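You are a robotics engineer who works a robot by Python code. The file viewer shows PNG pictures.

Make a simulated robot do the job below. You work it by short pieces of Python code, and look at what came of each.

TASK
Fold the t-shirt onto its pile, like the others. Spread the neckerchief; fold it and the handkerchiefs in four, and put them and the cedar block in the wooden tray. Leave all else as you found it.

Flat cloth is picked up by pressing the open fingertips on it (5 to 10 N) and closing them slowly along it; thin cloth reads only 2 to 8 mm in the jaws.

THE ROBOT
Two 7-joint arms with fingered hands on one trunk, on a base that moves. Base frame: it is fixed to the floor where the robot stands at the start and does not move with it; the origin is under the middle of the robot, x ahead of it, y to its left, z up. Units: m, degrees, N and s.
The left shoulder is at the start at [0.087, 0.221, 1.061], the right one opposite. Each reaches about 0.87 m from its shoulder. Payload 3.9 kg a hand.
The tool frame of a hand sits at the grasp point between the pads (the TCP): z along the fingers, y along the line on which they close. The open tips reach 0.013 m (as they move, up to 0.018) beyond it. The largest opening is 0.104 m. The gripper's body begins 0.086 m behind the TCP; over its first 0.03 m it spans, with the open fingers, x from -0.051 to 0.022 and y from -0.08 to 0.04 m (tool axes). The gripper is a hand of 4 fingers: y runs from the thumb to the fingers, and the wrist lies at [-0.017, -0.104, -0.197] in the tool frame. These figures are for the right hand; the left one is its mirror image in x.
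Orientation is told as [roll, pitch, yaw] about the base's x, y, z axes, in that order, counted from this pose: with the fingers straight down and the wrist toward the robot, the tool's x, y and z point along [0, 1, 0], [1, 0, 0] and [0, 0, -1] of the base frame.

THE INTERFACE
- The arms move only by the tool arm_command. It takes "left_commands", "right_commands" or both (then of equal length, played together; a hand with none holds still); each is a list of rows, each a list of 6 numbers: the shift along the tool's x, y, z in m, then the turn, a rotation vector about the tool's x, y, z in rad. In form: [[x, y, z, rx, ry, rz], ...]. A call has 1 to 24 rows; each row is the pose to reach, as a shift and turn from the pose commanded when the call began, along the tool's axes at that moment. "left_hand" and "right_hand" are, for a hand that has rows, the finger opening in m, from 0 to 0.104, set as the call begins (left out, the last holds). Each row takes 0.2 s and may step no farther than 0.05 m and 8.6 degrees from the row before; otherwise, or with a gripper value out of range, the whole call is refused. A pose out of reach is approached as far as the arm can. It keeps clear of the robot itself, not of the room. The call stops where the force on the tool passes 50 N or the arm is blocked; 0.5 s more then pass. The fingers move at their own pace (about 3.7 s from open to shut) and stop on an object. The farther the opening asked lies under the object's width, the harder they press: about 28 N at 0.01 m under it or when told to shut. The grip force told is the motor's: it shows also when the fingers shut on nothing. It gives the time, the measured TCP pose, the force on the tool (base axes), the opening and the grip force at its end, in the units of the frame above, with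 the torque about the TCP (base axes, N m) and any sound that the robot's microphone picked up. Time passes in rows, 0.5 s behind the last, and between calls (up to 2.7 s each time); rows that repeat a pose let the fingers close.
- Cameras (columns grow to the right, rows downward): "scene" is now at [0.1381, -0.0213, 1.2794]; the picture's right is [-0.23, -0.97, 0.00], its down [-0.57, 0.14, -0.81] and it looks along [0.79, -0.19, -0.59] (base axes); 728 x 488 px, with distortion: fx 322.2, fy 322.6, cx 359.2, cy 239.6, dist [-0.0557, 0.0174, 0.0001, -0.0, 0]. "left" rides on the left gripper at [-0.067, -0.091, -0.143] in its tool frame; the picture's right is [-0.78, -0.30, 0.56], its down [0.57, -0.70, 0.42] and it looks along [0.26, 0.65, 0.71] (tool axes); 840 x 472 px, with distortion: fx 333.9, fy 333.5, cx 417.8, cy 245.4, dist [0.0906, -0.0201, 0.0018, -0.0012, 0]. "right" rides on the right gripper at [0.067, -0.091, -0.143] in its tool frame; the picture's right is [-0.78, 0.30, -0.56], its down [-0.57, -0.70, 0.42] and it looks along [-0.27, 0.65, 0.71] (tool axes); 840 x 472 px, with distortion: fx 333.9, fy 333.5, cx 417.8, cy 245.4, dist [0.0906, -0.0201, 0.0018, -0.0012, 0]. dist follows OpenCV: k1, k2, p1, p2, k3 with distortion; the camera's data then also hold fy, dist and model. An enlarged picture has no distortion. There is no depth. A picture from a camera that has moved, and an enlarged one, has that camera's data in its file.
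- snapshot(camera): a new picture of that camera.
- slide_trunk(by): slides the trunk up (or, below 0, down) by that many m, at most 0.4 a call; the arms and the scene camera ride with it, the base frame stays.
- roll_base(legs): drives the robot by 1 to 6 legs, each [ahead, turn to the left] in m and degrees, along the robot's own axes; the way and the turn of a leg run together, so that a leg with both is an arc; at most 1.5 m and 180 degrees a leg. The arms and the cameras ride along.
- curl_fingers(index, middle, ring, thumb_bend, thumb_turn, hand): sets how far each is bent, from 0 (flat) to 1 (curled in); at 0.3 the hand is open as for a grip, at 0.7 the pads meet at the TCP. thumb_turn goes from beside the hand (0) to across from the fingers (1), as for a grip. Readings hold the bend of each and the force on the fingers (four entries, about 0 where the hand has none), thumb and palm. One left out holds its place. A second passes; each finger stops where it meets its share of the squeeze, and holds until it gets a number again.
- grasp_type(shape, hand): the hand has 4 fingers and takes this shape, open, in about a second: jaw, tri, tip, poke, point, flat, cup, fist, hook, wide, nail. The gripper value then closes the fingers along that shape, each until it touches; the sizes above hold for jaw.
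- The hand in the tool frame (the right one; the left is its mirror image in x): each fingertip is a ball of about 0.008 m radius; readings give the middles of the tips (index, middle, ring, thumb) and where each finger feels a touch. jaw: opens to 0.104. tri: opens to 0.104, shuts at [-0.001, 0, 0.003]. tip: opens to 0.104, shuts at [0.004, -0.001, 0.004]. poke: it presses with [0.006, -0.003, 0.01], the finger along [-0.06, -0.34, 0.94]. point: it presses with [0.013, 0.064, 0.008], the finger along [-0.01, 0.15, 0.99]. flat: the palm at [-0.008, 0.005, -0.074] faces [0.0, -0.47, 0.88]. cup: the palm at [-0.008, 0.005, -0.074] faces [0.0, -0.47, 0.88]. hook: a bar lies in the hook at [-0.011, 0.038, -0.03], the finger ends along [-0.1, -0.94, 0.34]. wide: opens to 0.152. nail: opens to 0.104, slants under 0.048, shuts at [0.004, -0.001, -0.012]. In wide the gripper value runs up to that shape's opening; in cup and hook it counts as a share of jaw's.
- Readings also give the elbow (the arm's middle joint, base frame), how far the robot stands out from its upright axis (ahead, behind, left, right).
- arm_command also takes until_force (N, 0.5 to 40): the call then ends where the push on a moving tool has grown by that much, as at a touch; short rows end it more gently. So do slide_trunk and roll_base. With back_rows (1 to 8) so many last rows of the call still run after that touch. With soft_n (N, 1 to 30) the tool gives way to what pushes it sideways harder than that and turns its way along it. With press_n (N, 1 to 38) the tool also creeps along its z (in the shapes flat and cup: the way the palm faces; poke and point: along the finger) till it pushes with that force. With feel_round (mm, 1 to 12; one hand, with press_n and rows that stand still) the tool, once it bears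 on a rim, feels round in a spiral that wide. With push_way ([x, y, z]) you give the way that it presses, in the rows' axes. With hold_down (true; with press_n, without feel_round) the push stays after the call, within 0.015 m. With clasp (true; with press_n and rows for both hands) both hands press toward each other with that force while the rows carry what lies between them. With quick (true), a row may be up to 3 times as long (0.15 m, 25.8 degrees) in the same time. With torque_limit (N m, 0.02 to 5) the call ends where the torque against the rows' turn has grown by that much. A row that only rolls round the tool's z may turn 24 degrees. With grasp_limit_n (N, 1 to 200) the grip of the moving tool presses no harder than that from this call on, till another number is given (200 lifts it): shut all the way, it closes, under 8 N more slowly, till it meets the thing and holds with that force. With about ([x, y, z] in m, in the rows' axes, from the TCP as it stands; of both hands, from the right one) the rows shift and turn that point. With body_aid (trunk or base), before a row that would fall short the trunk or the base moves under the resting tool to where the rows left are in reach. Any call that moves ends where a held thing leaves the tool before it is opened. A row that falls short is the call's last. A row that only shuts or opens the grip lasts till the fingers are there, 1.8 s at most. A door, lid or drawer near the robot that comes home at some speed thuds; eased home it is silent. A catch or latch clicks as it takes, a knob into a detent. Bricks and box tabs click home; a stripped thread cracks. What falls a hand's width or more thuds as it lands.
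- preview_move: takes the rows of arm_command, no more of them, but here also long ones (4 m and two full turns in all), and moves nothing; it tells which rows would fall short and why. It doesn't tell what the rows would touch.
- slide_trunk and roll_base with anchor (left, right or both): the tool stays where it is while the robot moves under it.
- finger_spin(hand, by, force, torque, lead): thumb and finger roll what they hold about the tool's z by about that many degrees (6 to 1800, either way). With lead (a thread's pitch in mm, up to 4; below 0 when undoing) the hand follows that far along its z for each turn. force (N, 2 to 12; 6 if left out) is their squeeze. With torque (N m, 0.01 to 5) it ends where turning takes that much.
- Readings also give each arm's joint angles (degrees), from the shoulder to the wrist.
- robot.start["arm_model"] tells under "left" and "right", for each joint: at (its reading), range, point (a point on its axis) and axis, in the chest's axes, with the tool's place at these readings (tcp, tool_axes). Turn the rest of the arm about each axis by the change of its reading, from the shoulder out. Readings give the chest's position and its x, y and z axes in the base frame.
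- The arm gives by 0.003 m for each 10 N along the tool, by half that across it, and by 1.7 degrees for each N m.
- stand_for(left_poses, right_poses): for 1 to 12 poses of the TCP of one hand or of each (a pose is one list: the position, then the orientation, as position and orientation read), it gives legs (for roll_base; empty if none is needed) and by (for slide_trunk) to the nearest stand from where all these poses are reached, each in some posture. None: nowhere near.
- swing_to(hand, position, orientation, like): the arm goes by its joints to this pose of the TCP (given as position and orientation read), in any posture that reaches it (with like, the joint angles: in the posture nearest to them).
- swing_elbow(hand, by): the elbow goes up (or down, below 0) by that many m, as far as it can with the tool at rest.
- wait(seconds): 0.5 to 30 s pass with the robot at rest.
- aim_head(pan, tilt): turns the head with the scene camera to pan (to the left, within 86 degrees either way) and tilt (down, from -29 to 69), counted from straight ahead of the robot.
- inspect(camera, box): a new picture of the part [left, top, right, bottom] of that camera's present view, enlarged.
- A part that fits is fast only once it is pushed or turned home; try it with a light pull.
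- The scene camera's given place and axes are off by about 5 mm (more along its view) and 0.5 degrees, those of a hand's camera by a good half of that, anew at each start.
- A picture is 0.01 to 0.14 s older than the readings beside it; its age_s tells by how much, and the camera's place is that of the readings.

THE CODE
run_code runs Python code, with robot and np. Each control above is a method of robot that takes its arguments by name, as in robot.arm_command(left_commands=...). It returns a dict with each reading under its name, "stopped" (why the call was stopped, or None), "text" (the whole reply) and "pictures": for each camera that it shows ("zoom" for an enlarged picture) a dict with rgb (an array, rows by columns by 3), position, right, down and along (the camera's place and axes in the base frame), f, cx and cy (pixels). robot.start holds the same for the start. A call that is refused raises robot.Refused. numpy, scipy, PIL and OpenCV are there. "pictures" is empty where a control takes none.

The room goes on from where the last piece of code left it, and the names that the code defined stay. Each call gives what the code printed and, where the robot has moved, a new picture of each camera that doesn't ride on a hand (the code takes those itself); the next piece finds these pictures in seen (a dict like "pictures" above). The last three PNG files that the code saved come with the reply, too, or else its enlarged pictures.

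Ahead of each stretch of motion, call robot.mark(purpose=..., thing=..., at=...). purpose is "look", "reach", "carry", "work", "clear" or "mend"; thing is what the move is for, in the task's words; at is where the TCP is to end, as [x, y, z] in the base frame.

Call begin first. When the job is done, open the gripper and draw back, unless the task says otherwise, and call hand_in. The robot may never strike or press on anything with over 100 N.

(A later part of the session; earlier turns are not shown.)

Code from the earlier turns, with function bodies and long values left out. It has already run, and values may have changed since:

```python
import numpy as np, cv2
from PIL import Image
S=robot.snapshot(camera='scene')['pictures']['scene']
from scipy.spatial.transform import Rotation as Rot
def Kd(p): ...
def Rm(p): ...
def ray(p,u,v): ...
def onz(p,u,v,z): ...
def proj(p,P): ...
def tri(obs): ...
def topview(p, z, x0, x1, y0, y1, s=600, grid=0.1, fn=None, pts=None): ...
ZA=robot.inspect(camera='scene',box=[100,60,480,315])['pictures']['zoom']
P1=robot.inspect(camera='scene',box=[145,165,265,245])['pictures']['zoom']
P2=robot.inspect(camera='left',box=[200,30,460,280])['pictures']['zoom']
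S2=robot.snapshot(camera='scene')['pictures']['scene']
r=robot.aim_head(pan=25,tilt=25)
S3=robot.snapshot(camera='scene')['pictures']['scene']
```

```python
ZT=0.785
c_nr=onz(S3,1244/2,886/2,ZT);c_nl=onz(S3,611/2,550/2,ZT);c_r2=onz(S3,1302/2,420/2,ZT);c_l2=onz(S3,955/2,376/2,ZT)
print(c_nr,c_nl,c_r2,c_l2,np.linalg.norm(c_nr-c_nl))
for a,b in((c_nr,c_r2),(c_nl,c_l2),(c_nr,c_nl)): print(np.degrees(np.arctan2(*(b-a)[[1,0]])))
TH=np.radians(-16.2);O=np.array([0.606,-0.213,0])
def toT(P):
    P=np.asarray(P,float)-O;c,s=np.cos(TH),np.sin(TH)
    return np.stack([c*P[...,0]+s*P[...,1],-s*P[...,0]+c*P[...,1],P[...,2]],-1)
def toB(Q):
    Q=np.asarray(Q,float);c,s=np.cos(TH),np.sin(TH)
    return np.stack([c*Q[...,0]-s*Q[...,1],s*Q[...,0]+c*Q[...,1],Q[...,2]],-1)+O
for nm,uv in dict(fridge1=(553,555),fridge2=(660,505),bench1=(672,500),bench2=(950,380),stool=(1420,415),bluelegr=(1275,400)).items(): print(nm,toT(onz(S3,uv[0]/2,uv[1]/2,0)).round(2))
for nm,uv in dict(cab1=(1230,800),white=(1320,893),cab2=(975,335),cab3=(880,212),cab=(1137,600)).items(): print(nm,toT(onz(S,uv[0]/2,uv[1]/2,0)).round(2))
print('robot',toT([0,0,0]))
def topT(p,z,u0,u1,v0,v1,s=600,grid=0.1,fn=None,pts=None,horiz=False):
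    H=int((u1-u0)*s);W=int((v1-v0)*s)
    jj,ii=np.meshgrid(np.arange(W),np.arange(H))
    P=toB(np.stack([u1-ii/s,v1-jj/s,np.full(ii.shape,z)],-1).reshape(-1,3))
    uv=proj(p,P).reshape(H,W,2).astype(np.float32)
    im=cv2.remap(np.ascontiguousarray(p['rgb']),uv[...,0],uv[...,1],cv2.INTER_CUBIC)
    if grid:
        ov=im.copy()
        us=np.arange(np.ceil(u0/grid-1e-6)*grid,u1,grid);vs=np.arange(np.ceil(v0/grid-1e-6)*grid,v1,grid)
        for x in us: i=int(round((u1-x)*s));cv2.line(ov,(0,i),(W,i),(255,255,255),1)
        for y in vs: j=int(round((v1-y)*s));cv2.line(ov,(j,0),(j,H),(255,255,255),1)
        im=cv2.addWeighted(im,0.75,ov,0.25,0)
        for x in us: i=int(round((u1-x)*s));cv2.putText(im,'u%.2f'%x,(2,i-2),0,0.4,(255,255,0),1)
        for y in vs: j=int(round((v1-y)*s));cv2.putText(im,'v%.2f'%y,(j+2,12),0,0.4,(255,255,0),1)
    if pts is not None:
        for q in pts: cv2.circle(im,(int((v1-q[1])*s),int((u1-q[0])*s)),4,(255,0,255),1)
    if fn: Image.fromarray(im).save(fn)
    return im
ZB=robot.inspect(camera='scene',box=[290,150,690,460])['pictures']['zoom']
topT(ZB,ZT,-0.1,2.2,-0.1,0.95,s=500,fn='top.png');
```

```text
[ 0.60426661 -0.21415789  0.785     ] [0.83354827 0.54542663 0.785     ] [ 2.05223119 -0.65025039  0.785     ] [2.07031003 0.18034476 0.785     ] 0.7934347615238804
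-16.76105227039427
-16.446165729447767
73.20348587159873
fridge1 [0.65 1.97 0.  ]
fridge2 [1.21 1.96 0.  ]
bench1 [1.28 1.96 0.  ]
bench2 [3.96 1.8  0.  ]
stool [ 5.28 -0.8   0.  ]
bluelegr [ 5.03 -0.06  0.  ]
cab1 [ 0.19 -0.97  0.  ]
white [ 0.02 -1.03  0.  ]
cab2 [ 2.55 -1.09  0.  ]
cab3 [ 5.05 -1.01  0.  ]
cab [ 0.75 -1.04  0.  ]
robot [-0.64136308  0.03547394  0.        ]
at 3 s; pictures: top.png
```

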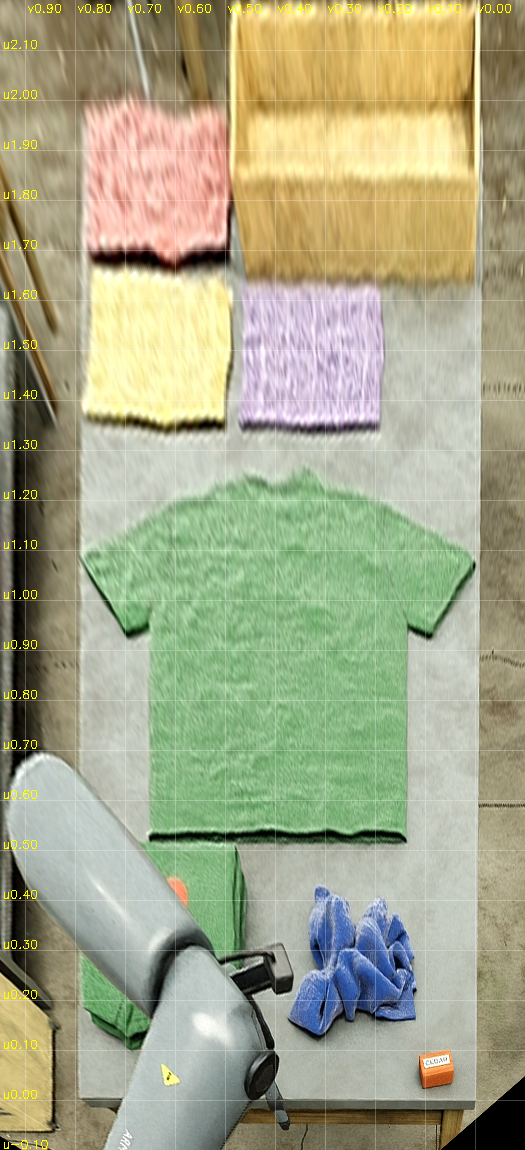

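```python
from scipy.optimize import least_squares
AM=robot.start['arm_model']
def rod(a,t):
    K=np.array([[0,-a[2],a[1]],[a[2],0,-a[0]],[-a[1],a[0],0]]);return np.eye(3)+np.sin(t)*K+(1-np.cos(t))*K@K
MD={}
for h in('left','right'):
    m=AM[h];ax=np.array(m['axis']);ax/=np.linalg.norm(ax,axis=1)[:,None]
    Rt=np.array(m['tool_axes']).T;U,_,V=np.linalg.svd(Rt)
    MD[h]=dict(at=np.array(m['at']),ax=ax,pt=np.array(m['point']),tcp=np.array(m['tcp']),R=U@V,rng=np.array(m['range']))
def fk(h,q,jac=False):
    m=MD[h];R=np.eye(3);t=np.zeros(3);pts=[];axs=[]
    d=np.radians(np.asarray(q)-m['at'])
    for i in range(7):
        pts.append(R@m['pt'][i]+t);axs.append(R@m['ax'][i])
        Ri=rod(m['ax'][i],d[i]);t=t+R@(m['pt'][i]-Ri@m['pt'][i]);R=R@Ri
    p=R@m['tcp']+t;Rr=R@m['R'];pts=np.array(pts);axs=np.array(axs)
    if jac: return p,Rr,pts,np.vstack([np.cross(axs,p-pts).T,axs.T])
    return p,Rr,pts
R0=np.array([[0,1,0],[1,0,0],[0,0,-1.]])
def rpy2R(o): return Rot.from_euler('xyz',o,degrees=True).as_matrix()@R0
def R2rpy(R): return Rot.from_matrix(R@R0.T).as_euler('xyz',degrees=True)
def ik(h,p,R,q0,it=60,margin=3,center=0.0):
    m=MD[h];q=np.array(q0,float);lo=m['rng'][:,0]+margin;hi=m['rng'][:,1]-margin
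    for k in range(it):
        pp,RR,pts,J=fk(h,q,True)
        e=np.r_[p-pp,0.25*Rot.from_matrix(R@RR.T).as_rotvec()]
        if np.linalg.norm(e)<3e-4 and (center==0 or k>5): break
        J=J.copy();J[3:]*=0.25
        n=np.linalg.norm(e);e=e*min(1,0.08/max(n,1e-9))
        W=np.ones(7)
        for _ in range(3):
            Jw=J*W;dq=W*(Jw.T@np.linalg.solve(Jw@Jw.T+2e-4*np.eye(6),e))
            bad=((q<=lo+1e-6)&(dq<0))|((q>=hi-1e-6)&(dq>0))
            if not bad.any():break
            W[bad]=0
        if center:
            x=(q-(lo+hi)/2)/((hi-lo)/2);g=-x**5
            dq+=center*(np.eye(7)-np.linalg.pinv(J)@J)@g
        q=np.clip(q+np.degrees(dq),lo,hi)
    pp,RR,pts=fk(h,q)
    return q,np.linalg.norm(p-pp),np.degrees(np.linalg.norm(Rot.from_matrix(R@RR.T).as_rotvec()))
for h in MD:
    p,R,pts=fk(h,MD[h]['at']);print(h,p,R2rpy(R))
    print(fk(h,[0,0,0,2,0,0,0])[2].round(3))
# reach map, fingers down, chest frame, for several yaws
qL=np.array(MD['left']['at'])
for dz in(-0.27,-0.15):
  for yaw in(-90,-45,0,45,90):
    print('dz',dz,'yaw',yaw)
    for x in np.arange(0.85,0.24,-0.1):
        s=''
        for y in np.arange(0.7,-0.55,-0.1):
            q,e,a=ik('left',np.array([x,y,dz]),rpy2R([0,0,yaw]),qL)
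            s+=' #' if e<0.002 and a<1 else ' .'
        print('  %.2f'%x,s)
```

```text
left [ 0.5906  0.1256 -0.1248] [-0.02910325  0.30362041 -0.17196272]
[[ 0.07   0.154  0.   ]
 [ 0.07   0.223  0.   ]
 [ 0.07   0.223 -0.087]
 [ 0.1    0.223 -0.289]
 [ 0.074  0.223 -0.399]
 [ 0.082  0.285 -0.631]
 [ 0.084  0.285 -0.686]]
right [ 0.5024 -0.3508 -0.0187] [-0.34428105  0.15067569 -0.38433314]
[[ 0.07  -0.154  0.   ]
 [ 0.07  -0.223  0.   ]
 [ 0.07  -0.223 -0.087]
 [ 0.1   -0.223 -0.289]
 [ 0.074 -0.223 -0.399]
 [ 0.082 -0.285 -0.631]
 [ 0.084 -0.285 -0.686]]
dz -0.27 yaw -90
  0.85  . . . . . . . . . . . . .
  0.75  . . . . . . . . . . . . .
  0.65  . . . . # # # # # . . . .
  0.55  . . # # # # # # # # # . .
  0.45  . # # # # # # # # # # . .
  0.35  . # # # # . . # # # # # .
  0.25  # # # # . . . . # # # # .
dz -0.27 yaw -45
  0.85  . . . . . . . . . . . . .
  0.75  . . . . # # # # . . . . .
  0.65  . . # # # # # # # # . . .
  0.55  . # # # # # # # # # # . .
  0.45  # # # # # # # # # # # # .
  0.35  # # # # . . . # # # # # .
  0.25  # # # . . . . . # # # # .
dz -0.27 yaw 0
  0.85  . . . . . . . . . . . . .
  0.75  . . # # # # # # # . . . .
  0.65  . # # # # # # # # # . . .
  0.55  # # # # # # # # # # # . .
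  0.45  # # # # # # # # # # # . .
  0.35  # # # . . . . # # # # . .
  0.25  # # # . . . . # # # # . .
dz -0.27 yaw 45
  0.85  . . . . . . . . . . . . .
  0.75  . . # # # # # # . . . . .
  0.65  # # # # # # # # # . . . .
  0.55  # # # # # # # # # # . . .
  0.45  # # # # # # # # # # . . .
  0.35  # # # . . # . # # # . . .
  0.25  # # # . . . # . . . . . .
dz -0.27 yaw 90
  0.85  . . . . . . . . . . . . .
  0.75  . . . . . . . . . . . . .
  0.65  . # # # # # # # . . . . .
  0.55  # # # # # # # # # . . . .
  0.45  # # # # # . . # # . . . .
  0.35  # # # . . . . # # . . . .
  0.25  # # # . . . . . . . . . .
dz -0.15 yaw -90
  0.85  . . . . . . . . . . . . .
  0.75  . . . . . . . . . . . . .
  0.65  . . . # # # # # # . . . .
  0.55  . . # # # # # # # # # . .
  0.45  . # # # # # # # # # # # .
  0.35  . # # # # # . . # # # # .
  0.25  # # # # . . . . . # # # .
dz -0.15 yaw -45
  0.85  . . . . . . . . . . . . .
  0.75  . . . . # # # # # . . . .
  0.65  . . # # # # # # # # . . .
  0.55  . # # # # # # # # # # . .
  0.45  # # # # # # # # # # # # .
  0.35  # # # # . . . . # # # # .
  0.25  # # # . . . . . . # # # .
dz -0.15 yaw 0
  0.85  . . . . . . . . . . . . .
  0.75  . . # # # # # # # . . . .
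  0.65  . # # # # # # # # # . . .
  0.55  # # # # # # # # # # # . .
  0.45  # # # # . . . # # # # . .
  0.35  # # # . . . . . # # # . .
  0.25  # # . . . . . # . # # . .
dz -0.15 yaw 45
  0.85  . . . . . . . . . . . . .
  0.75  . . # # # # # # . . . . .
  0.65  # # # # # # # # # . . . .
  0.55  # # # # # # # # # # . . .
  0.45  # # # # . . # # # # . . .
  0.35  # # . . . . . # # # # . .
  0.25  # # . . . . . . # # # . .
dz -0.15 yaw 90
  0.85  . . . . . . . . . . . . .
  0.75  . . . . # . . . . . . . .
  0.65  . # # # # # # # . . . . .
  0.55  # # # # # # # # # . . . .
  0.45  # # # # # # # # # # . . .
  0.35  # # # . . . # # # # . . .
  0.25  # # . . . . . . . . . . .
at 3 s; pictures: none, as the robot has not moved
```

```python
for p in([0.5,0.25,-0.15],[0.45,0.25,-0.15],[0.4,0.25,-0.15],[0.38,0.25,-0.25],[0.35,0.25,-0.27],[0.35,0.25,-0.35],[0.3,0.25,-0.4],[0.78,0.25,-0.27],[0.78,0.25,-0.35],[0.75,0.25,-0.4],[0.8,0.25,-0.22]):
    q,e,a=ik('left',np.array(p),rpy2R([0,0,-16]),qL);print(p,q.round(0),round(e,3),round(a,1),fk('left',q)[2][3].round(2))
for dz in(-0.35,-0.42):
  for yaw in(-45,0):
    print('dz',dz,'yaw',yaw)
    for x in np.arange(0.8,0.19,-0.05):
        s=''
        for y in np.arange(0.7,-0.55,-0.1):
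            q,e,a=ik('left',np.array([x,y,dz]),rpy2R([0,0,yaw]),qL)
            s+=' #' if e<0.002 and a<1 else ' .'
        print('  %.2f'%x,s)
```

```text
[0.5, 0.25, -0.15] [ 14.  82.  -7. 137.  67. -70.  39.] 0.0 0.0 [ 0.13  0.51 -0.03]
[0.45, 0.25, -0.15] [  14.   30.    5.  141.   41. -112.   16.] 0.012 1.6 [ 0.17  0.36 -0.23]
[0.4, 0.25, -0.15] [  12.   37.   10.  141.   55. -112.   20.] 0.045 7.3 [ 0.16  0.4  -0.21]
[0.38, 0.25, -0.25] [   4.  -20.    8.  141.   -5. -112.  -31.] 0.029 4.5 [ 0.12  0.13 -0.27]
[0.35, 0.25, -0.27] [  -1.  -20.    8.  141.   -3. -112.  -32.] 0.042 7.5 [ 0.1   0.13 -0.27]
[0.35, 0.25, -0.35] [-24. -20.   0. 141.   3. -88. -35.] 0.019 2.2 [-0.01  0.12 -0.26]
[0.3, 0.25, -0.4] [-41. -20.  -3. 141.  10. -74. -41.] 0.02 1.4 [-0.07  0.11 -0.23]
[0.78, 0.25, -0.27] [ 60.  41. -47.  58.  62. -55.   8.] 0.0 0.0 [ 0.34  0.35 -0.08]
[0.78, 0.25, -0.35] [ 58.  35. -52.  48.  63. -45.   5.] 0.0 0.0 [ 0.34  0.32 -0.1 ]
[0.75, 0.25, -0.4] [ 51.  38. -54.  56.  59. -41.  11.] 0.0 0.0 [ 0.31  0.34 -0.12]
[0.8, 0.25, -0.22] [ 68.  38. -46.  50.  65. -58.   4.] 0.0 0.0 [ 0.35  0.32 -0.05]
dz -0.35 yaw -45
  0.80  . . . . . . . . . . . . .
  0.75  . . . . # # # # . . . . .
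  0.70  . . . # # # # # # . . . .
  0.65  . . # # # # # # # # . . .
  0.60  . . # # # # # # # # # . .
  0.55  . # # # # # # # # # # . .
  0.50  . # # # # # # # # # # . .
  0.45  . # # # # # # # # # # . .
  0.40  # # # # # # # # # # # . .
  0.35  # # # # # . # # # # # . .
  0.30  # # # # . . . # # # # . .
  0.25  # # # # . . . . # # # . .
  0.20  # # # . . . . . # # # . .
dz -0.35 yaw 0
  0.80  . . . . # # # . . . . . .
  0.75  . . . # # # # # . . . . .
  0.70  . . # # # # # # # . . . .
  0.65  . # # # # # # # # # . . .
  0.60  . # # # # # # # # # . . .
  0.55  # # # # # # # # # # . . .
  0.50  # # # # # # # # # # # . .
  0.45  # # # # # # # # # # # . .
  0.40  # # # # # # # # # # # . .
  0.35  # # # # . . # # # # # . .
  0.30  # # # . . . # # # # # . .
  0.25  # # # . . . . # # # . . .
  0.20  # # # # . . . # # # . . .
dz -0.42 yaw -45
  0.80  . . . . . . . . . . . . .
  0.75  . . . . . . # . . . . . .
  0.70  . . . . # # # # # . . . .
  0.65  . . . # # # # # # # . . .
  0.60  . . # # # # # # # # . . .
  0.55  . . # # # # # # # # # . .
  0.50  . # # # # # # # # # # . .
  0.45  . # # # # # # # # # # . .
  0.40  . # # # # # # # # # # . .
  0.35  # # # . # # # # # # # . .
  0.30  # # # # # # # # # # # . .
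  0.25  # # # # # . . # # # # . .
  0.20  # # # # . . . # # # # . .
dz -0.42 yaw 0
  0.80  . . . . . . . . . . . . .
  0.75  . . . # # # # # . . . . .
  0.70  . . # # # # # # # . . . .
  0.65  . . # # # # # # # . . . .
  0.60  . # # # # # # # # # . . .
  0.55  . # # # # # # # # # . . .
  0.50  # # # # # # # # # # . . .
  0.45  # # # # # # # # # # . . .
  0.40  # # # # # # # # # # # . .
  0.35  # # # # # # # # # # # . .
  0.30  # # # # # # # # # # . . .
  0.25  # # # # # # # # # # . . .
  0.20  # # # . # # # # # # . . .
at 3 s; pictures: none, as the robot has not moved
```

```python
TH=np.radians(-16.65)
def simlegs(x,y,h,legs,n=10):
    out=[(x,y,h)]
    for d,t in legs:
        for k in range(n):
            hm=np.radians(h+t/n/2);x+=d/n*np.cos(hm);y+=d/n*np.sin(hm);h+=t/n;out.append((x,y,h))
    return np.array(out)
st=toT([0.0012,0.003,0]);print(st)
legs=[[0.25,63],[0.55,0],[0.80,-79.75]]
P=simlegs(st[0],st[1],16.75,legs);print(P[::5].round(2))
print('corner clearance',np.min(np.hypot(P[:,0],P[:,1]-0.8)))
def Rz(a): return Rot.from_euler('z',a,degrees=True).as_matrix()
def chestpose(stand,P,yaw,tilt=None):
    u,v,hd,cz=stand
    p=Rz(-hd)@(np.array(P,float)-[u,v,cz]);R=Rz(yaw-hd)@R0
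    if tilt is not None: R=Rz(-hd)@Rot.from_rotvec(np.radians(tilt)).as_matrix()@Rz(yaw)@R0
    return p,R
Q0={'left':np.array([30,50,-30,100,50,-70,20.]),'right':None}
print(MD['right']['ax'].round(2)[:2],fk('right',[30,50,30,100,-50,-70,-20.])[0],fk('left',Q0['left'])[0])
for q in([30,50,-30,100,50,-70,20.],[30,50,-30,100,-50,-70,20.],[30,50,30,100,-50,-70,-20.]): print(fk('right',q)[0].round(2),R2rpy(fk('right',q)[1]).round(0))
print(R2rpy(fk('left',Q0['left'])[1]))
```

```text
[-0.64133179  0.0336537   0.        ]
[[-6.400e-01  3.000e-02  1.675e+01]
 [-5.400e-01  1.000e-01  4.825e+01]
 [-4.800e-01  2.100e-01  7.975e+01]
 [-4.300e-01  4.800e-01  7.975e+01]
 [-3.900e-01  7.500e-01  7.975e+01]
 [-1.900e-01  1.090e+00  3.987e+01]
 [ 1.800e-01  1.230e+00 -0.000e+00]]
corner clearance 0.3405260437383181
[[ 0.   -0.96  0.3 ]
 [-0.87 -0.14 -0.47]] [ 0.35097166 -0.69753207  0.21579257] [ 0.62203392  0.24665222 -0.30980501]
[ 0.62 -0.25 -0.31] [ 2.  7. 17.]
[ 0.66 -0.38 -0.  ] [-94. -30.  22.]
[ 0.35 -0.7   0.22] [-84. -39. -32.]
[ -1.57240568   6.78428163 -17.44344576]
at 3 s; pictures: none, as the robot has not moved
```

```python
legs=[[0.20,66],[0.68,0],[0.65,-82.75]]
P=simlegs(st[0],st[1],16.75,legs);print(P[::5].round(2))
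print('corner clearance',np.min(np.hypot(P[:,0],P[:,1]-0.8)))
for nm,q in dict(lel=(0.30,0.48),lh=(0.67,0.17),rel=(0.07,-0.54),rh=(0.58,-0.4)).items():
    W=np.array([np.array([x,y])+Rz(h)[:2,:2]@q for x,y,h in P]);print(nm,W[::5].round(2).tolist())
def seg(a,b,c,d):
    t=np.linspace(0,1,8)[:,None];A=a+(b-a)*t;B=c+(d-c)*t
    return np.min(np.linalg.norm(A[:,None]-B[None],axis=2))
def caps(h,q):
    p,R,pts=fk(h,q);sx=1 if h=='right' else -1
    cam=p+R@np.array([0.067*sx,-0.091,-0.143]);palm=p+R@np.array([-0.012*sx,-0.02,-0.09])
    return [(pts[1],pts[3],0.06),(pts[3],pts[5],0.05),(pts[5],palm,0.05),(palm,p+R@np.array([-0.012*sx,0,-0.02]),0.04),(cam,cam,0.025)]
def clear(qa,qb):
    return min(seg(a,b,c,d)-r-s for a,b,r in caps('left',qa)[1:] for c,d,s in caps('right',qb)[1:])
def bodyclear(h,q):
    m=9
    for a,b,r in caps(h,q)[1:]:
        for t in np.linspace(0,1,6):
            x=a+(b-a)*t
            d=np.maximum(np.abs(x-[0,0,-0.2])-[0.13,0.15,0.5],0);m=min(m,np.linalg.norm(d)-r)
    return m
QN=np.array([30,55,-30,100,55,-70,20.])
def track(stand,h,path,q0=None):
    q=QN if q0 is None else q0;out=[];err=[]
    for w in path:
        p,R=chestpose(stand,*w);q,e,a=ik(h,p,R,q,center=0.1);out.append(q);err.append(e+a*0.003)
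    return np.array(out),np.array(err)
for sv in(1.25,1.28,1.31):
  for su in(0.74,0.82):
    for cz in(1.14,1.2):
      stand=(su,sv,-90,cz);z=0.80
      pl=[([1.06,v,z+dz],-90-25) for v,dz in[(0.755,0),(0.87,0.01),(0.99,0.02),(0.93,0.11),(0.85,0.16),(0.77,0.18),(0.66,0.13),(0.55,0.02)]]
      pr=[([0.555,v,z+dz],-90+35) for v,dz in[(0.63,0),(0.75,0.01),(0.865,0.02),(0.84,0.06),(0.81,0.08),(0.77,0.09),(0.72,0.06),(0.675,0.02)]]
      a,ea=track(stand,'left',pl);b,eb=track(stand,'right',pr)
      print(stand,(ea*1000).round(0),(eb*1000).round(0))
```

```text
[[-6.400e-01  3.000e-02  1.675e+01]
 [-5.600e-01  9.000e-02  4.975e+01]
 [-5.200e-01  1.800e-01  8.275e+01]
 [-4.800e-01  5.200e-01  8.275e+01]
 [-4.300e-01  8.500e-01  8.275e+01]
 [-2.800e-01  1.130e+00  4.137e+01]
 [ 1.000e-02  1.250e+00 -0.000e+00]]
corner clearance 0.4362236768540096
lel [[-0.49, 0.58], [-0.73, 0.63], [-0.96, 0.54], [-0.91, 0.87], [-0.87, 1.21], [-0.38, 1.69], [0.31, 1.73]]
lh [[-0.05, 0.39], [-0.26, 0.71], [-0.6, 0.86], [-0.56, 1.2], [-0.52, 1.54], [0.11, 1.7], [0.68, 1.42]]
rel [[-0.42, -0.46], [-0.1, -0.21], [0.03, 0.18], [0.07, 0.52], [0.11, 0.85], [0.13, 0.77], [0.08, 0.71]]
rh [[0.03, -0.18], [0.12, 0.27], [-0.05, 0.7], [-0.01, 1.04], [0.04, 1.38], [0.42, 1.22], [0.59, 0.85]]
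(0.74, 1.25, -90, 1.14) [0. 0. 0. 0. 0. 0. 0. 0.] [ 0.  0. 16.  2.  0.  0.  0.  0.]
(0.74, 1.25, -90, 1.2) [ 0.  0. 73.  0.  0.  0.  0.  0.] [0. 0. 0. 0. 0. 0. 0. 0.]
(0.82, 1.25, -90, 1.14) [  0.  45. 202.  82. 188. 301. 409. 560.] [ 0.  0.  1.  2.  0.  0.  0. 64.]
(0.82, 1.25, -90, 1.2) [  0.   0.   1.  56.   0.   0.  97. 379.] [0. 0. 0. 0. 0. 0. 0. 0.]
(0.74, 1.28, -90, 1.14) [0. 0. 0. 0. 0. 0. 0. 0.] [0. 0. 0. 0. 0. 0. 0. 0.]
(0.74, 1.28, -90, 1.2) [  0.   0.  56.   0.   0.   0.  38. 483.] [0. 0. 0. 0. 0. 0. 0. 0.]
(0.82, 1.28, -90, 1.14) [  0.   0. 431. 214. 167.  74.   0.   0.] [0. 0. 0. 0. 0. 0. 0. 0.]
(0.82, 1.28, -90, 1.2) [  0.   0.   2.   4.   0.   0. 244. 524.] [0. 0. 0. 0. 0. 0. 0. 0.]
(0.74, 1.31, -90, 1.14) [  0.   0.   0.   0.   0.   0.  41. 407.] [0. 0. 0. 0. 0. 0. 0. 0.]
(0.74, 1.31, -90, 1.2) [  0.   0.   0. 124.   0.   0.  57. 544.] [0. 0. 0. 0. 0. 0. 0. 0.]
(0.82, 1.31, -90, 1.14) [  0.   0.   5.   0.   0.   0. 252. 539.] [0. 0. 0. 0. 0. 0. 0. 0.]
(0.82, 1.31, -90, 1.2) [  0.   0.   0.   1.   0.   1. 182. 482.] [0. 0. 0. 0. 0. 0. 0. 0.]
at 3 s; pictures: none, as the robot has not moved
```

```python
def ik(h,p,R,q0,center=0.0,**k):
    m=MD[h];lo=m['rng'][:,0]+3;hi=m['rng'][:,1]-3
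    q0=np.clip(np.array(q0,float),lo+1e-3,hi-1e-3)
    def f(q):
        pp,RR,pts=fk(h,q)
        return np.r_[(pp-p),0.25*Rot.from_matrix(RR@R.T).as_rotvec(),2e-5*(q-q0),0.004*((q-(lo+hi)/2)/((hi-lo)/2))**3]
    def Jf(q):
        J=fk(h,q,True)[3]*np.pi/180;J[3:]*=0.25
        return np.vstack([J,2e-5*np.eye(7),np.diag(0.012*((q-(lo+hi)/2)/((hi-lo)/2))**2/((hi-lo)/2))])
    q=least_squares(f,q0,Jf,bounds=(lo,hi),max_nfev=40,x_scale=30,ftol=1e-5).x
    pp,RR,pts=fk(h,q)
    return q,np.linalg.norm(p-pp),np.degrees(np.linalg.norm(Rot.from_matrix(R@RR.T).as_rotvec()))
last=None
def robT(r):
    x,y,h=r['robot x, y, heading'];q=toT([x,y,0]);return np.array([q[0],q[1],h-np.degrees(TH),r['chest position'][2]])
def rep(r):
    global last;last=r
    print('t',r['clock'],'stopped',r['stopped'],'stand',robT(r).round(3))
    for h in('left','right'):
        if h+'_position' not in r: continue
        o=R2rpy(Rz(-np.degrees(TH))@rpy2R(r[h+'_orientation']))
        print(' ',h,toT(r[h+'_position']).round(3),o.round(0),'F',r[h+'_wrist_force'],'open',r[h+'_opening'],'grip',r[h+'_grasp_force'],'fing',r[h+'_finger forces'],'q',np.round(r[h+'_joint angles']).astype(int).tolist())
    known=set(robot.start.keys())
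    for k in r:
        if k not in known: print('  *',k,r[k])
robot.mark(purpose='reach',thing='t-shirt',at=toB([1.06,0.755,0.9]).tolist())
r=robot.slide_trunk(by=0.11)
r=robot.aim_head(pan=-35,tilt=38)
r=robot.roll_base(legs=[[0.20,66],[0.70,0],[0.66,-82.75]]);rep(r);print(r['text'])
```

```text
t 17.3 stopped None stand [0.026 1.267 0.05  1.163]
  left [0.616 1.388 1.038] [-0.  0. -0.] F [-0.3, 0.0, 0.0] open 0.1037 grip 0.2 fing [0.0, 0.1, 0.0, 0.1, 0.0, 0.1] q [54, 53, -40, 119, 48, -93, 62]
  right [0.527 0.912 1.144] [-0.  0. -0.] F [-0.2, 0.1, 0.0] open 0.1037 grip 0.1 fing [0.0, 0.0, 0.0, 0.0, 0.1, 0.1] q [29, 122, -19, 106, -67, 58, -165]
  * cut short leg 3
clock: 17.3
left_position: [1.5941, 0.9404, 1.0377]
left_orientation: [0.0, 0.3, -16.9]
left_wrist_force: [-0.3, 0.0, 0.0]
left_ft_torque: [0.0, -0.04, 0.01]
left_opening: 0.1037
left_grasp_force: 0.2
left_shape: jaw
left_bend: [0.3, 0.3, 0.3, 0.3, 0.98]
left_finger forces: [0.0, 0.1, 0.0, 0.1, 0.0, 0.1]
left_fingertips: [[-0.0113, 0.0594, 0.0029], [0.0109, 0.0604, 0.0036], [0.0353, 0.06, -0.0003], [-0.0001, -0.0601, 0.0005]]
left_joint angles: [53.9, 53.0, -40.5, 118.9, 47.5, -93.2, 61.7]
left_elbow: [1.3948, 1.2909, 1.0951]
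right_position: [1.3725, 0.5092, 1.1439]
right_orientation: [-0.3, 0.1, -17.1]
right_wrist_force: [-0.2, 0.1, 0.0]
right_ft_torque: [0.0, -0.01, 0.0]
right_opening: 0.1037
right_grasp_force: 0.1
right_shape: jaw
right_bend: [0.3, 0.3, 0.3, 0.3, 0.98]
right_finger forces: [0.0, 0.0, 0.0, 0.0, 0.1, 0.1]
right_fingertips: [[0.0126, 0.0586, 0.0023], [-0.0103, 0.0597, 0.0045], [-0.0348, 0.0604, 0.0], [0.0003, -0.06, 0.0017]]
right_joint angles: [29.3, 121.9, -19.2, 105.7, -66.9, 57.5, -165.3]
right_elbow: [0.9272, 0.5171, 1.3152]
trunk travel left (down, up): [-0.616, 0.324]
robot x, y, heading: [0.9944, 0.9933, -16.6]
stands out: [0.67, 0.24, 0.48, 0.54]
chest position: [0.9924, 0.9898, 1.1626]
chest axes: [[0.9577, -0.2879, 0.0001], [0.2879, 0.9577, 0.0001], [-0.0001, 0.0, 1.0]]
head pan, tilt: [-35.0, 38.0]
cut short: leg 3
at 17 s; pictures: scene
```

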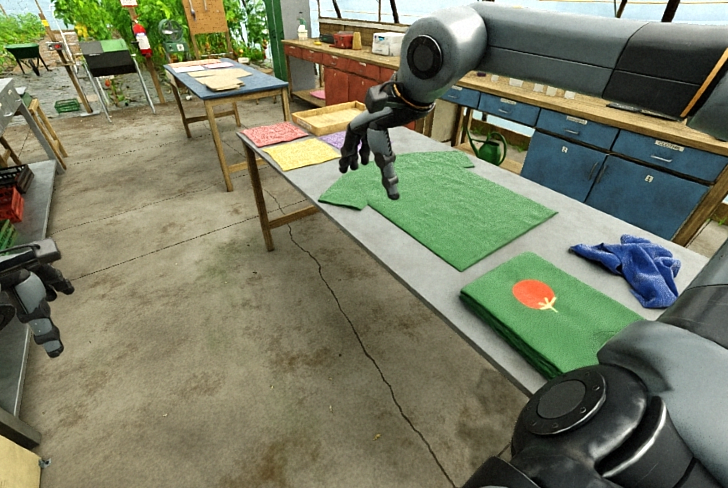

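```python
S4=seen['scene']
A1=robot.inspect(camera='scene',box=[440,220,710,400])['pictures']['zoom']
A2=robot.inspect(camera='scene',box=[225,90,585,330])['pictures']['zoom']
R4=robot.snapshot(camera='right')['pictures']['right'];Image.fromarray(R4['rgb']).save('R.png')
Image.fromarray(A1['rgb']).save('A1.png');Image.fromarray(A2['rgb']).save('A2.png')
for nm,uv in dict(bench1=(33,447),fr=(42,462),benchfar=(62,172)).items(): print(nm,toT(onz(S4,*uv,0)).round(2))
```

```text
bench1 [1.26 2.   0.  ]
fr [1.17 1.97 0.  ]
benchfar [4.23 2.01 0.  ]
at 17 s; pictures: R.png, A1.png, A2.png
```

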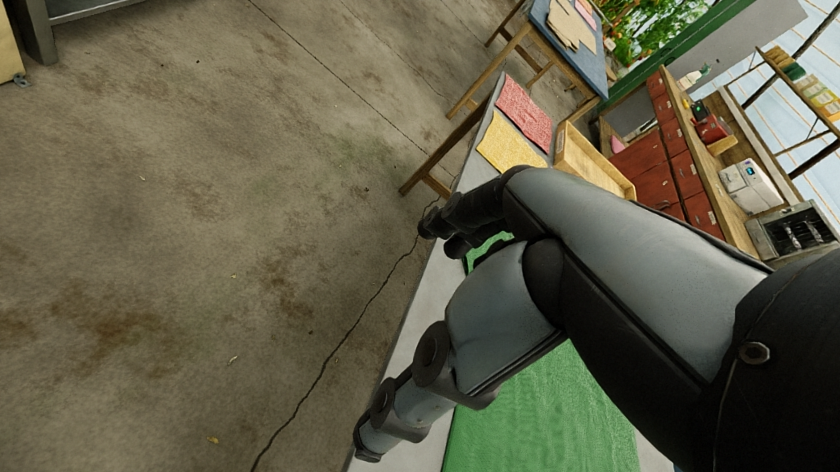

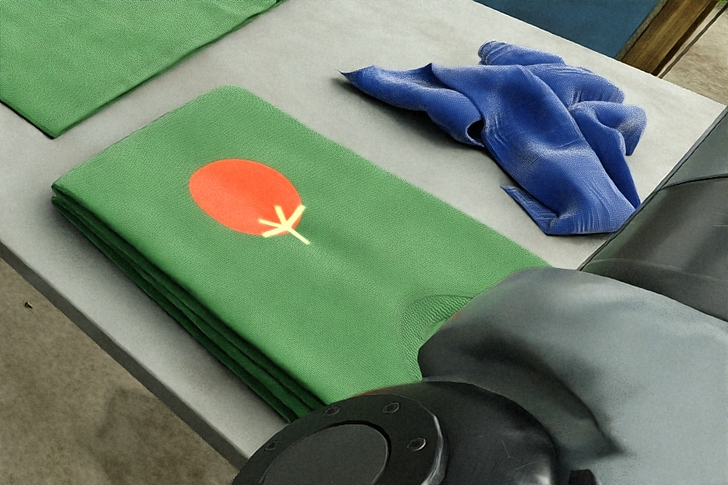

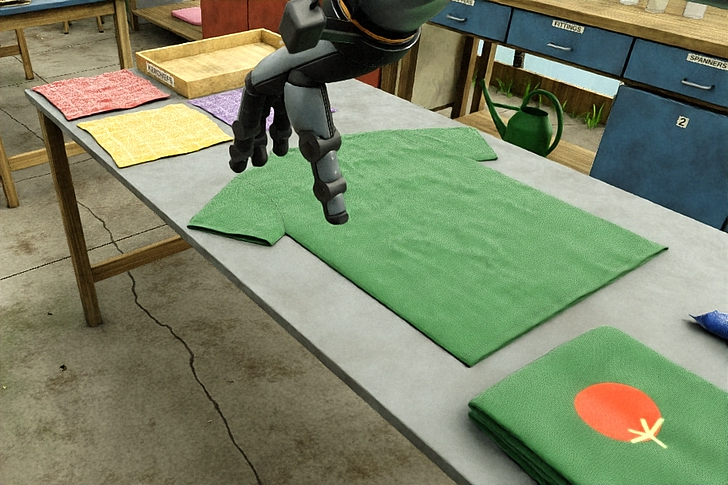

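```python
def triT(o):
    X,e=tri(o);return toT(X).round(3),e
print('hemL',triT([(P1,365,97),(A1,53,138)]))
print('hemR',triT([(S,347.5,182),(A2,668,248)]))
print('stem',triT([(P1,233,250),(A1,309,243)]),triT([(P1,233,250),(P2,373,241)]),triT([(A1,309,243),(P2,373,241)]))
print('pile far-right',triT([(P1,633,113),(A1,226,86)]))
print('cuffL',triT([(S,227.5,132),(A2,188,226)]))
topT(S4,0.785,0.0,2.05,-0.1,0.95,s=500,fn='top.png');
topT(A1,0.83,0.05,0.6,0.35,0.9,s=1400,grid=0.05,fn='top2.png');
```

```text
hemL (array([0.493, 0.645, 0.8  ]), [0.0038, 0.0038])
hemR (array([0.496, 0.143, 0.799]), [0.0025, 0.0025])
stem (array([0.263, 0.595, 0.829]), [0.0043, 0.0043]) (array([0.44 , 0.722, 0.724]), [0.0046, 0.0046]) (array([0.268, 0.583, 0.823]), [0.0009, 0.0009])
pile far-right (array([0.427, 0.456, 0.824]), [0.0027, 0.0027])
cuffL (array([1.022, 0.774, 0.801]), [0.0033, 0.0033])
at 17 s; pictures: top.png, top2.png
```

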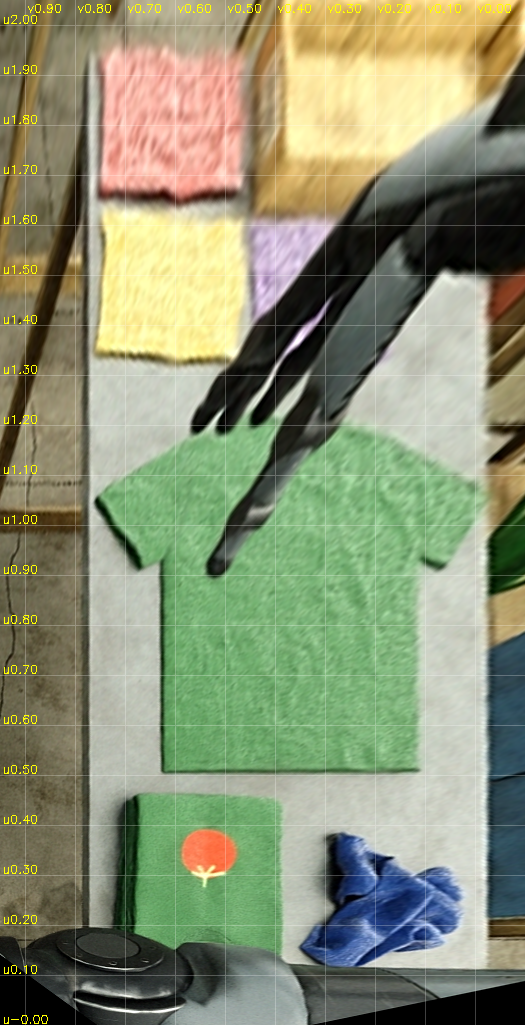

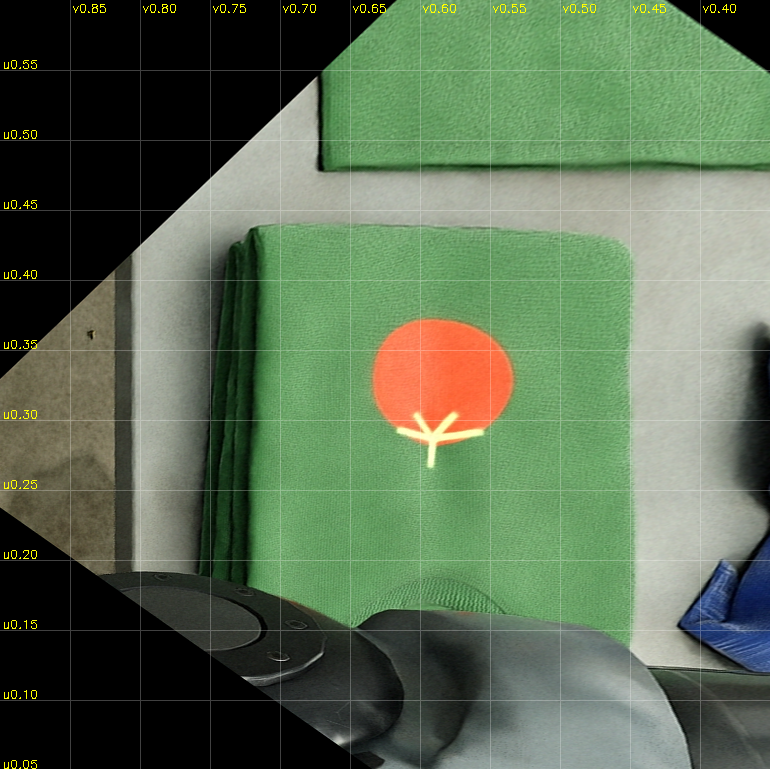

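```python
robot.mark(purpose='reach',thing='t-shirt',at=toB([1.03,0.745,0.9]).tolist())
r=robot.roll_base(legs=[[0.70,0],[0.0,-90]]);rep(r)
r=robot.aim_head(pan=0,tilt=45)
S5=robot.snapshot(camera='scene')['pictures']['scene']
ZT=0.795
topT(S5,ZT,0.0,1.45,-0.1,0.9,s=700,fn='top.png');
```

```text
t 25.0 stopped None stand [  0.724   1.263 -90.65    1.163]
  left [0.847 0.67  1.037] [  0.   0. -90.] F [-0.1, 0.3, -0.1] open 0.1037 grip 0.1 fing [0.0, 0.1, 0.1, 0.0, 0.1, 0.1] q [54, 53, -40, 119, 48, -93, 62]
  right [0.371 0.76  1.144] [ -0.   0. -91.] F [-0.3, 0.0, -0.2] open 0.1037 grip 0.1 fing [0.0, 0.0, 0.0, 0.0, 0.0, 0.0] q [29, 122, -19, 106, -67, 58, -165]
at 26 s; pictures: scene, top.png
```

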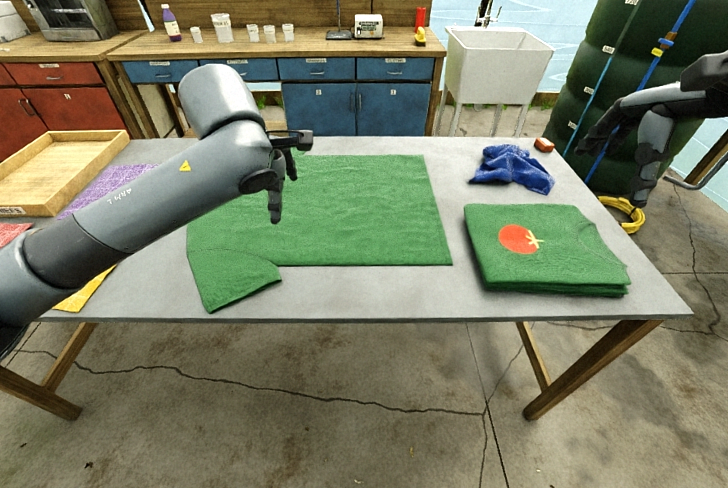

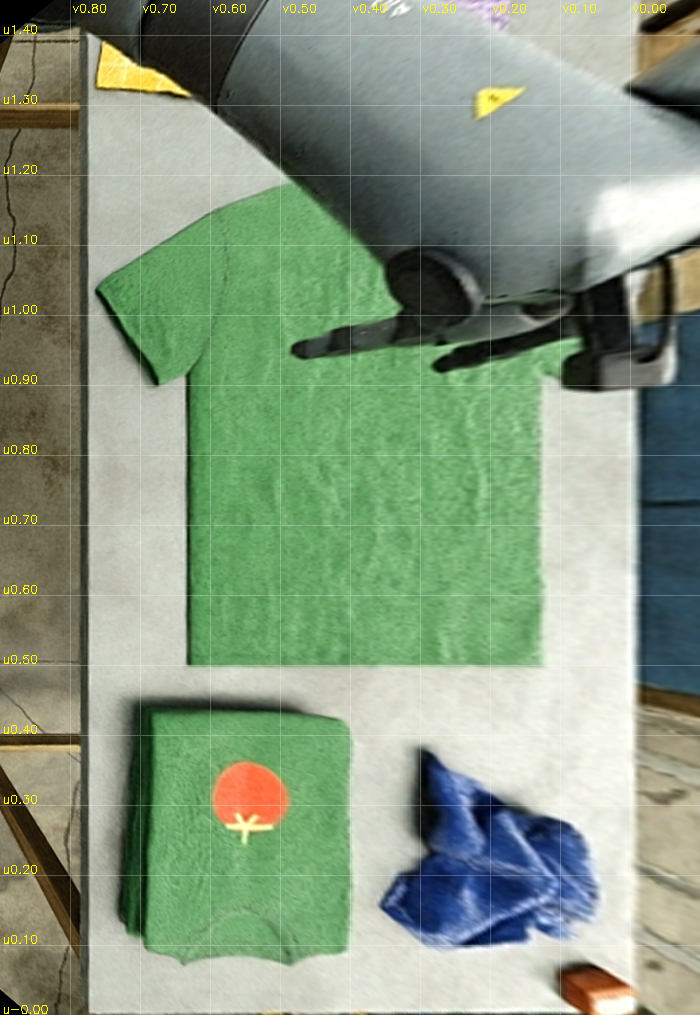

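```python
def tips(r,h):
    return np.array(r[h+'_position'])+np.array(r[h+'_fingertips'])@rpy2R(r[h+'_orientation']).T
def zoom(box,cam='scene'): return robot.inspect(camera=cam,box=[int(b) for b in box])['pictures']['zoom']
def overlay(p,pts,fn,rad=0.008):
    im=p['rgb'].copy()
    for P in pts:
        uv=proj(p,P)[0];d=(np.array(P)-p['position'])@p['along']
        if uv[0]>-1e3: cv2.circle(im,(int(round(uv[0])),int(round(uv[1]))),max(2,int(rad*p['f']/d)),(255,0,255),1)
    Image.fromarray(im).save(fn)
T8=np.vstack([tips(last,'left'),tips(last,'right')])
a=zoom([215,150,335,230]);b=zoom([560,130,690,220])
overlay(a,T8,'a.png');overlay(b,T8,'b.png')
L5=robot.snapshot(camera='left')['pictures']['left']
PZ=zoom([440,180,660,320])
im1=topT(PZ,0.83,0.04,0.56,0.38,0.82,s=1200,grid=0.05)
im2=topT(L5,ZT+0.004,0.44,1.3,-0.05,0.82,s=725,grid=0.1)
Image.fromarray(np.hstack([im1[:620],im2[:620]])).save('top.png')
```

```text
at 26 s; pictures: a.png, b.png, top.png
```

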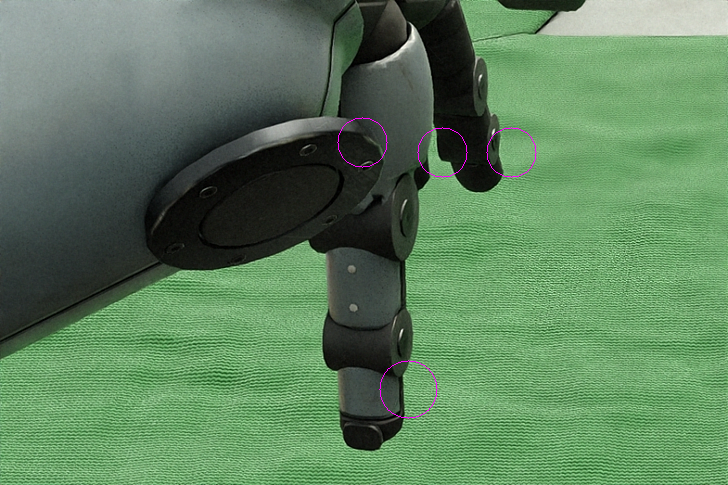

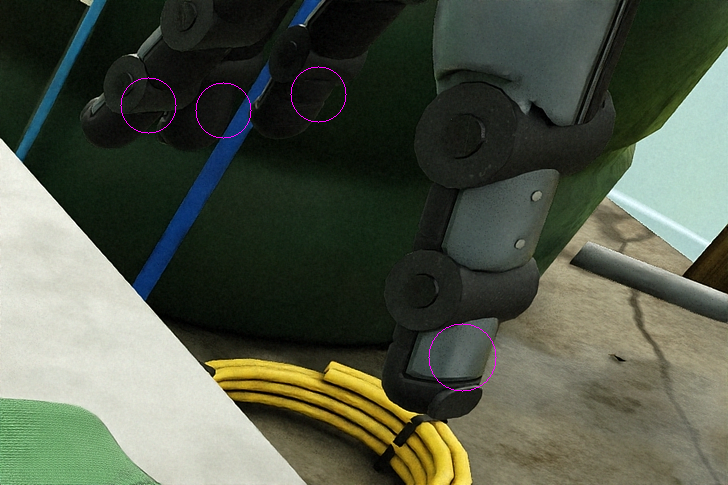

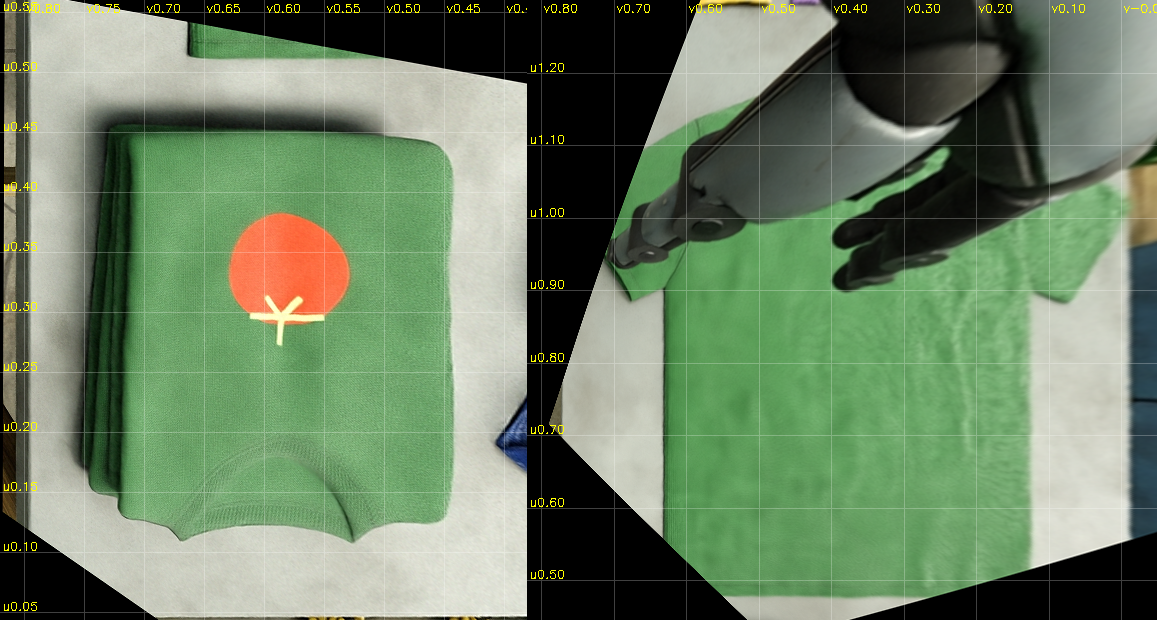

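```python
def zat(P,cam='scene',half=(30,20),ref=None):
    p=ref if ref is not None else robot.snapshot(camera=cam)['pictures'][cam]
    u,v=proj(p,toB(P))[0];H,W=p['rgb'].shape[:2]
    u=np.clip(u,half[0],W-half[0]);v=np.clip(v,half[1],H-half[1])
    return zoom([u-half[0],v-half[1],u+half[0],v+half[1]],cam)
feat=dict(hemL=[0.49,0.632,0.8],hemR=[0.49,0.125,0.8],cuffLb=[0.90,0.675,0.8],cuffLt=[1.035,0.762,0.8],cuffRb=[0.89,0.075,0.8],stem=[0.272,0.587,0.83])
CR={}
def crops(p,names,tag,w=110):
    out=[]
    for n in names:
        u,v=proj(p,toB(feat[n]))[0]
        out.append((n,p,int(u)-w//2,int(v)-w//2))
    return out
items=[]
for n in('hemL','hemR','cuffLb','cuffLt','stem'):
    z=zat(feat[n],'scene',(60,40),S5);items+=crops(z,[n],'s',200)
for n in('hemR','cuffLb','cuffRb'):
    z=zat(feat[n],'left',(70,40),L5);items+=crops(z,[n],'l',200)
items+=crops(ZA,['hemR','cuffLb','cuffLt','cuffRb'],'za',200)
items+=crops(A2,['hemR','cuffLb','cuffLt','cuffRb'],'a2',200)
def sheet(items,fn,w=200,cols=4,sc=1.5):
    ims=[]
    for i,(n,p,x,y) in enumerate(items):
        c=np.array(Image.fromarray(p['rgb']).crop((x,y,x+w,y+w)).resize((int(w*sc),)*2,Image.BICUBIC))
        cv2.putText(c,'%d %s'%(i,n),(3,14),0,0.5,(255,0,255),1);ims.append(c)
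    while len(ims)%cols: ims.append(ims[0]*0)
    Image.fromarray(np.vstack([np.hstack(ims[k:k+cols]) for k in range(0,len(ims),cols)])).save(fn)
sheet(items,'sheet.png')
```

```text
at 26 s; pictures: sheet.png
```

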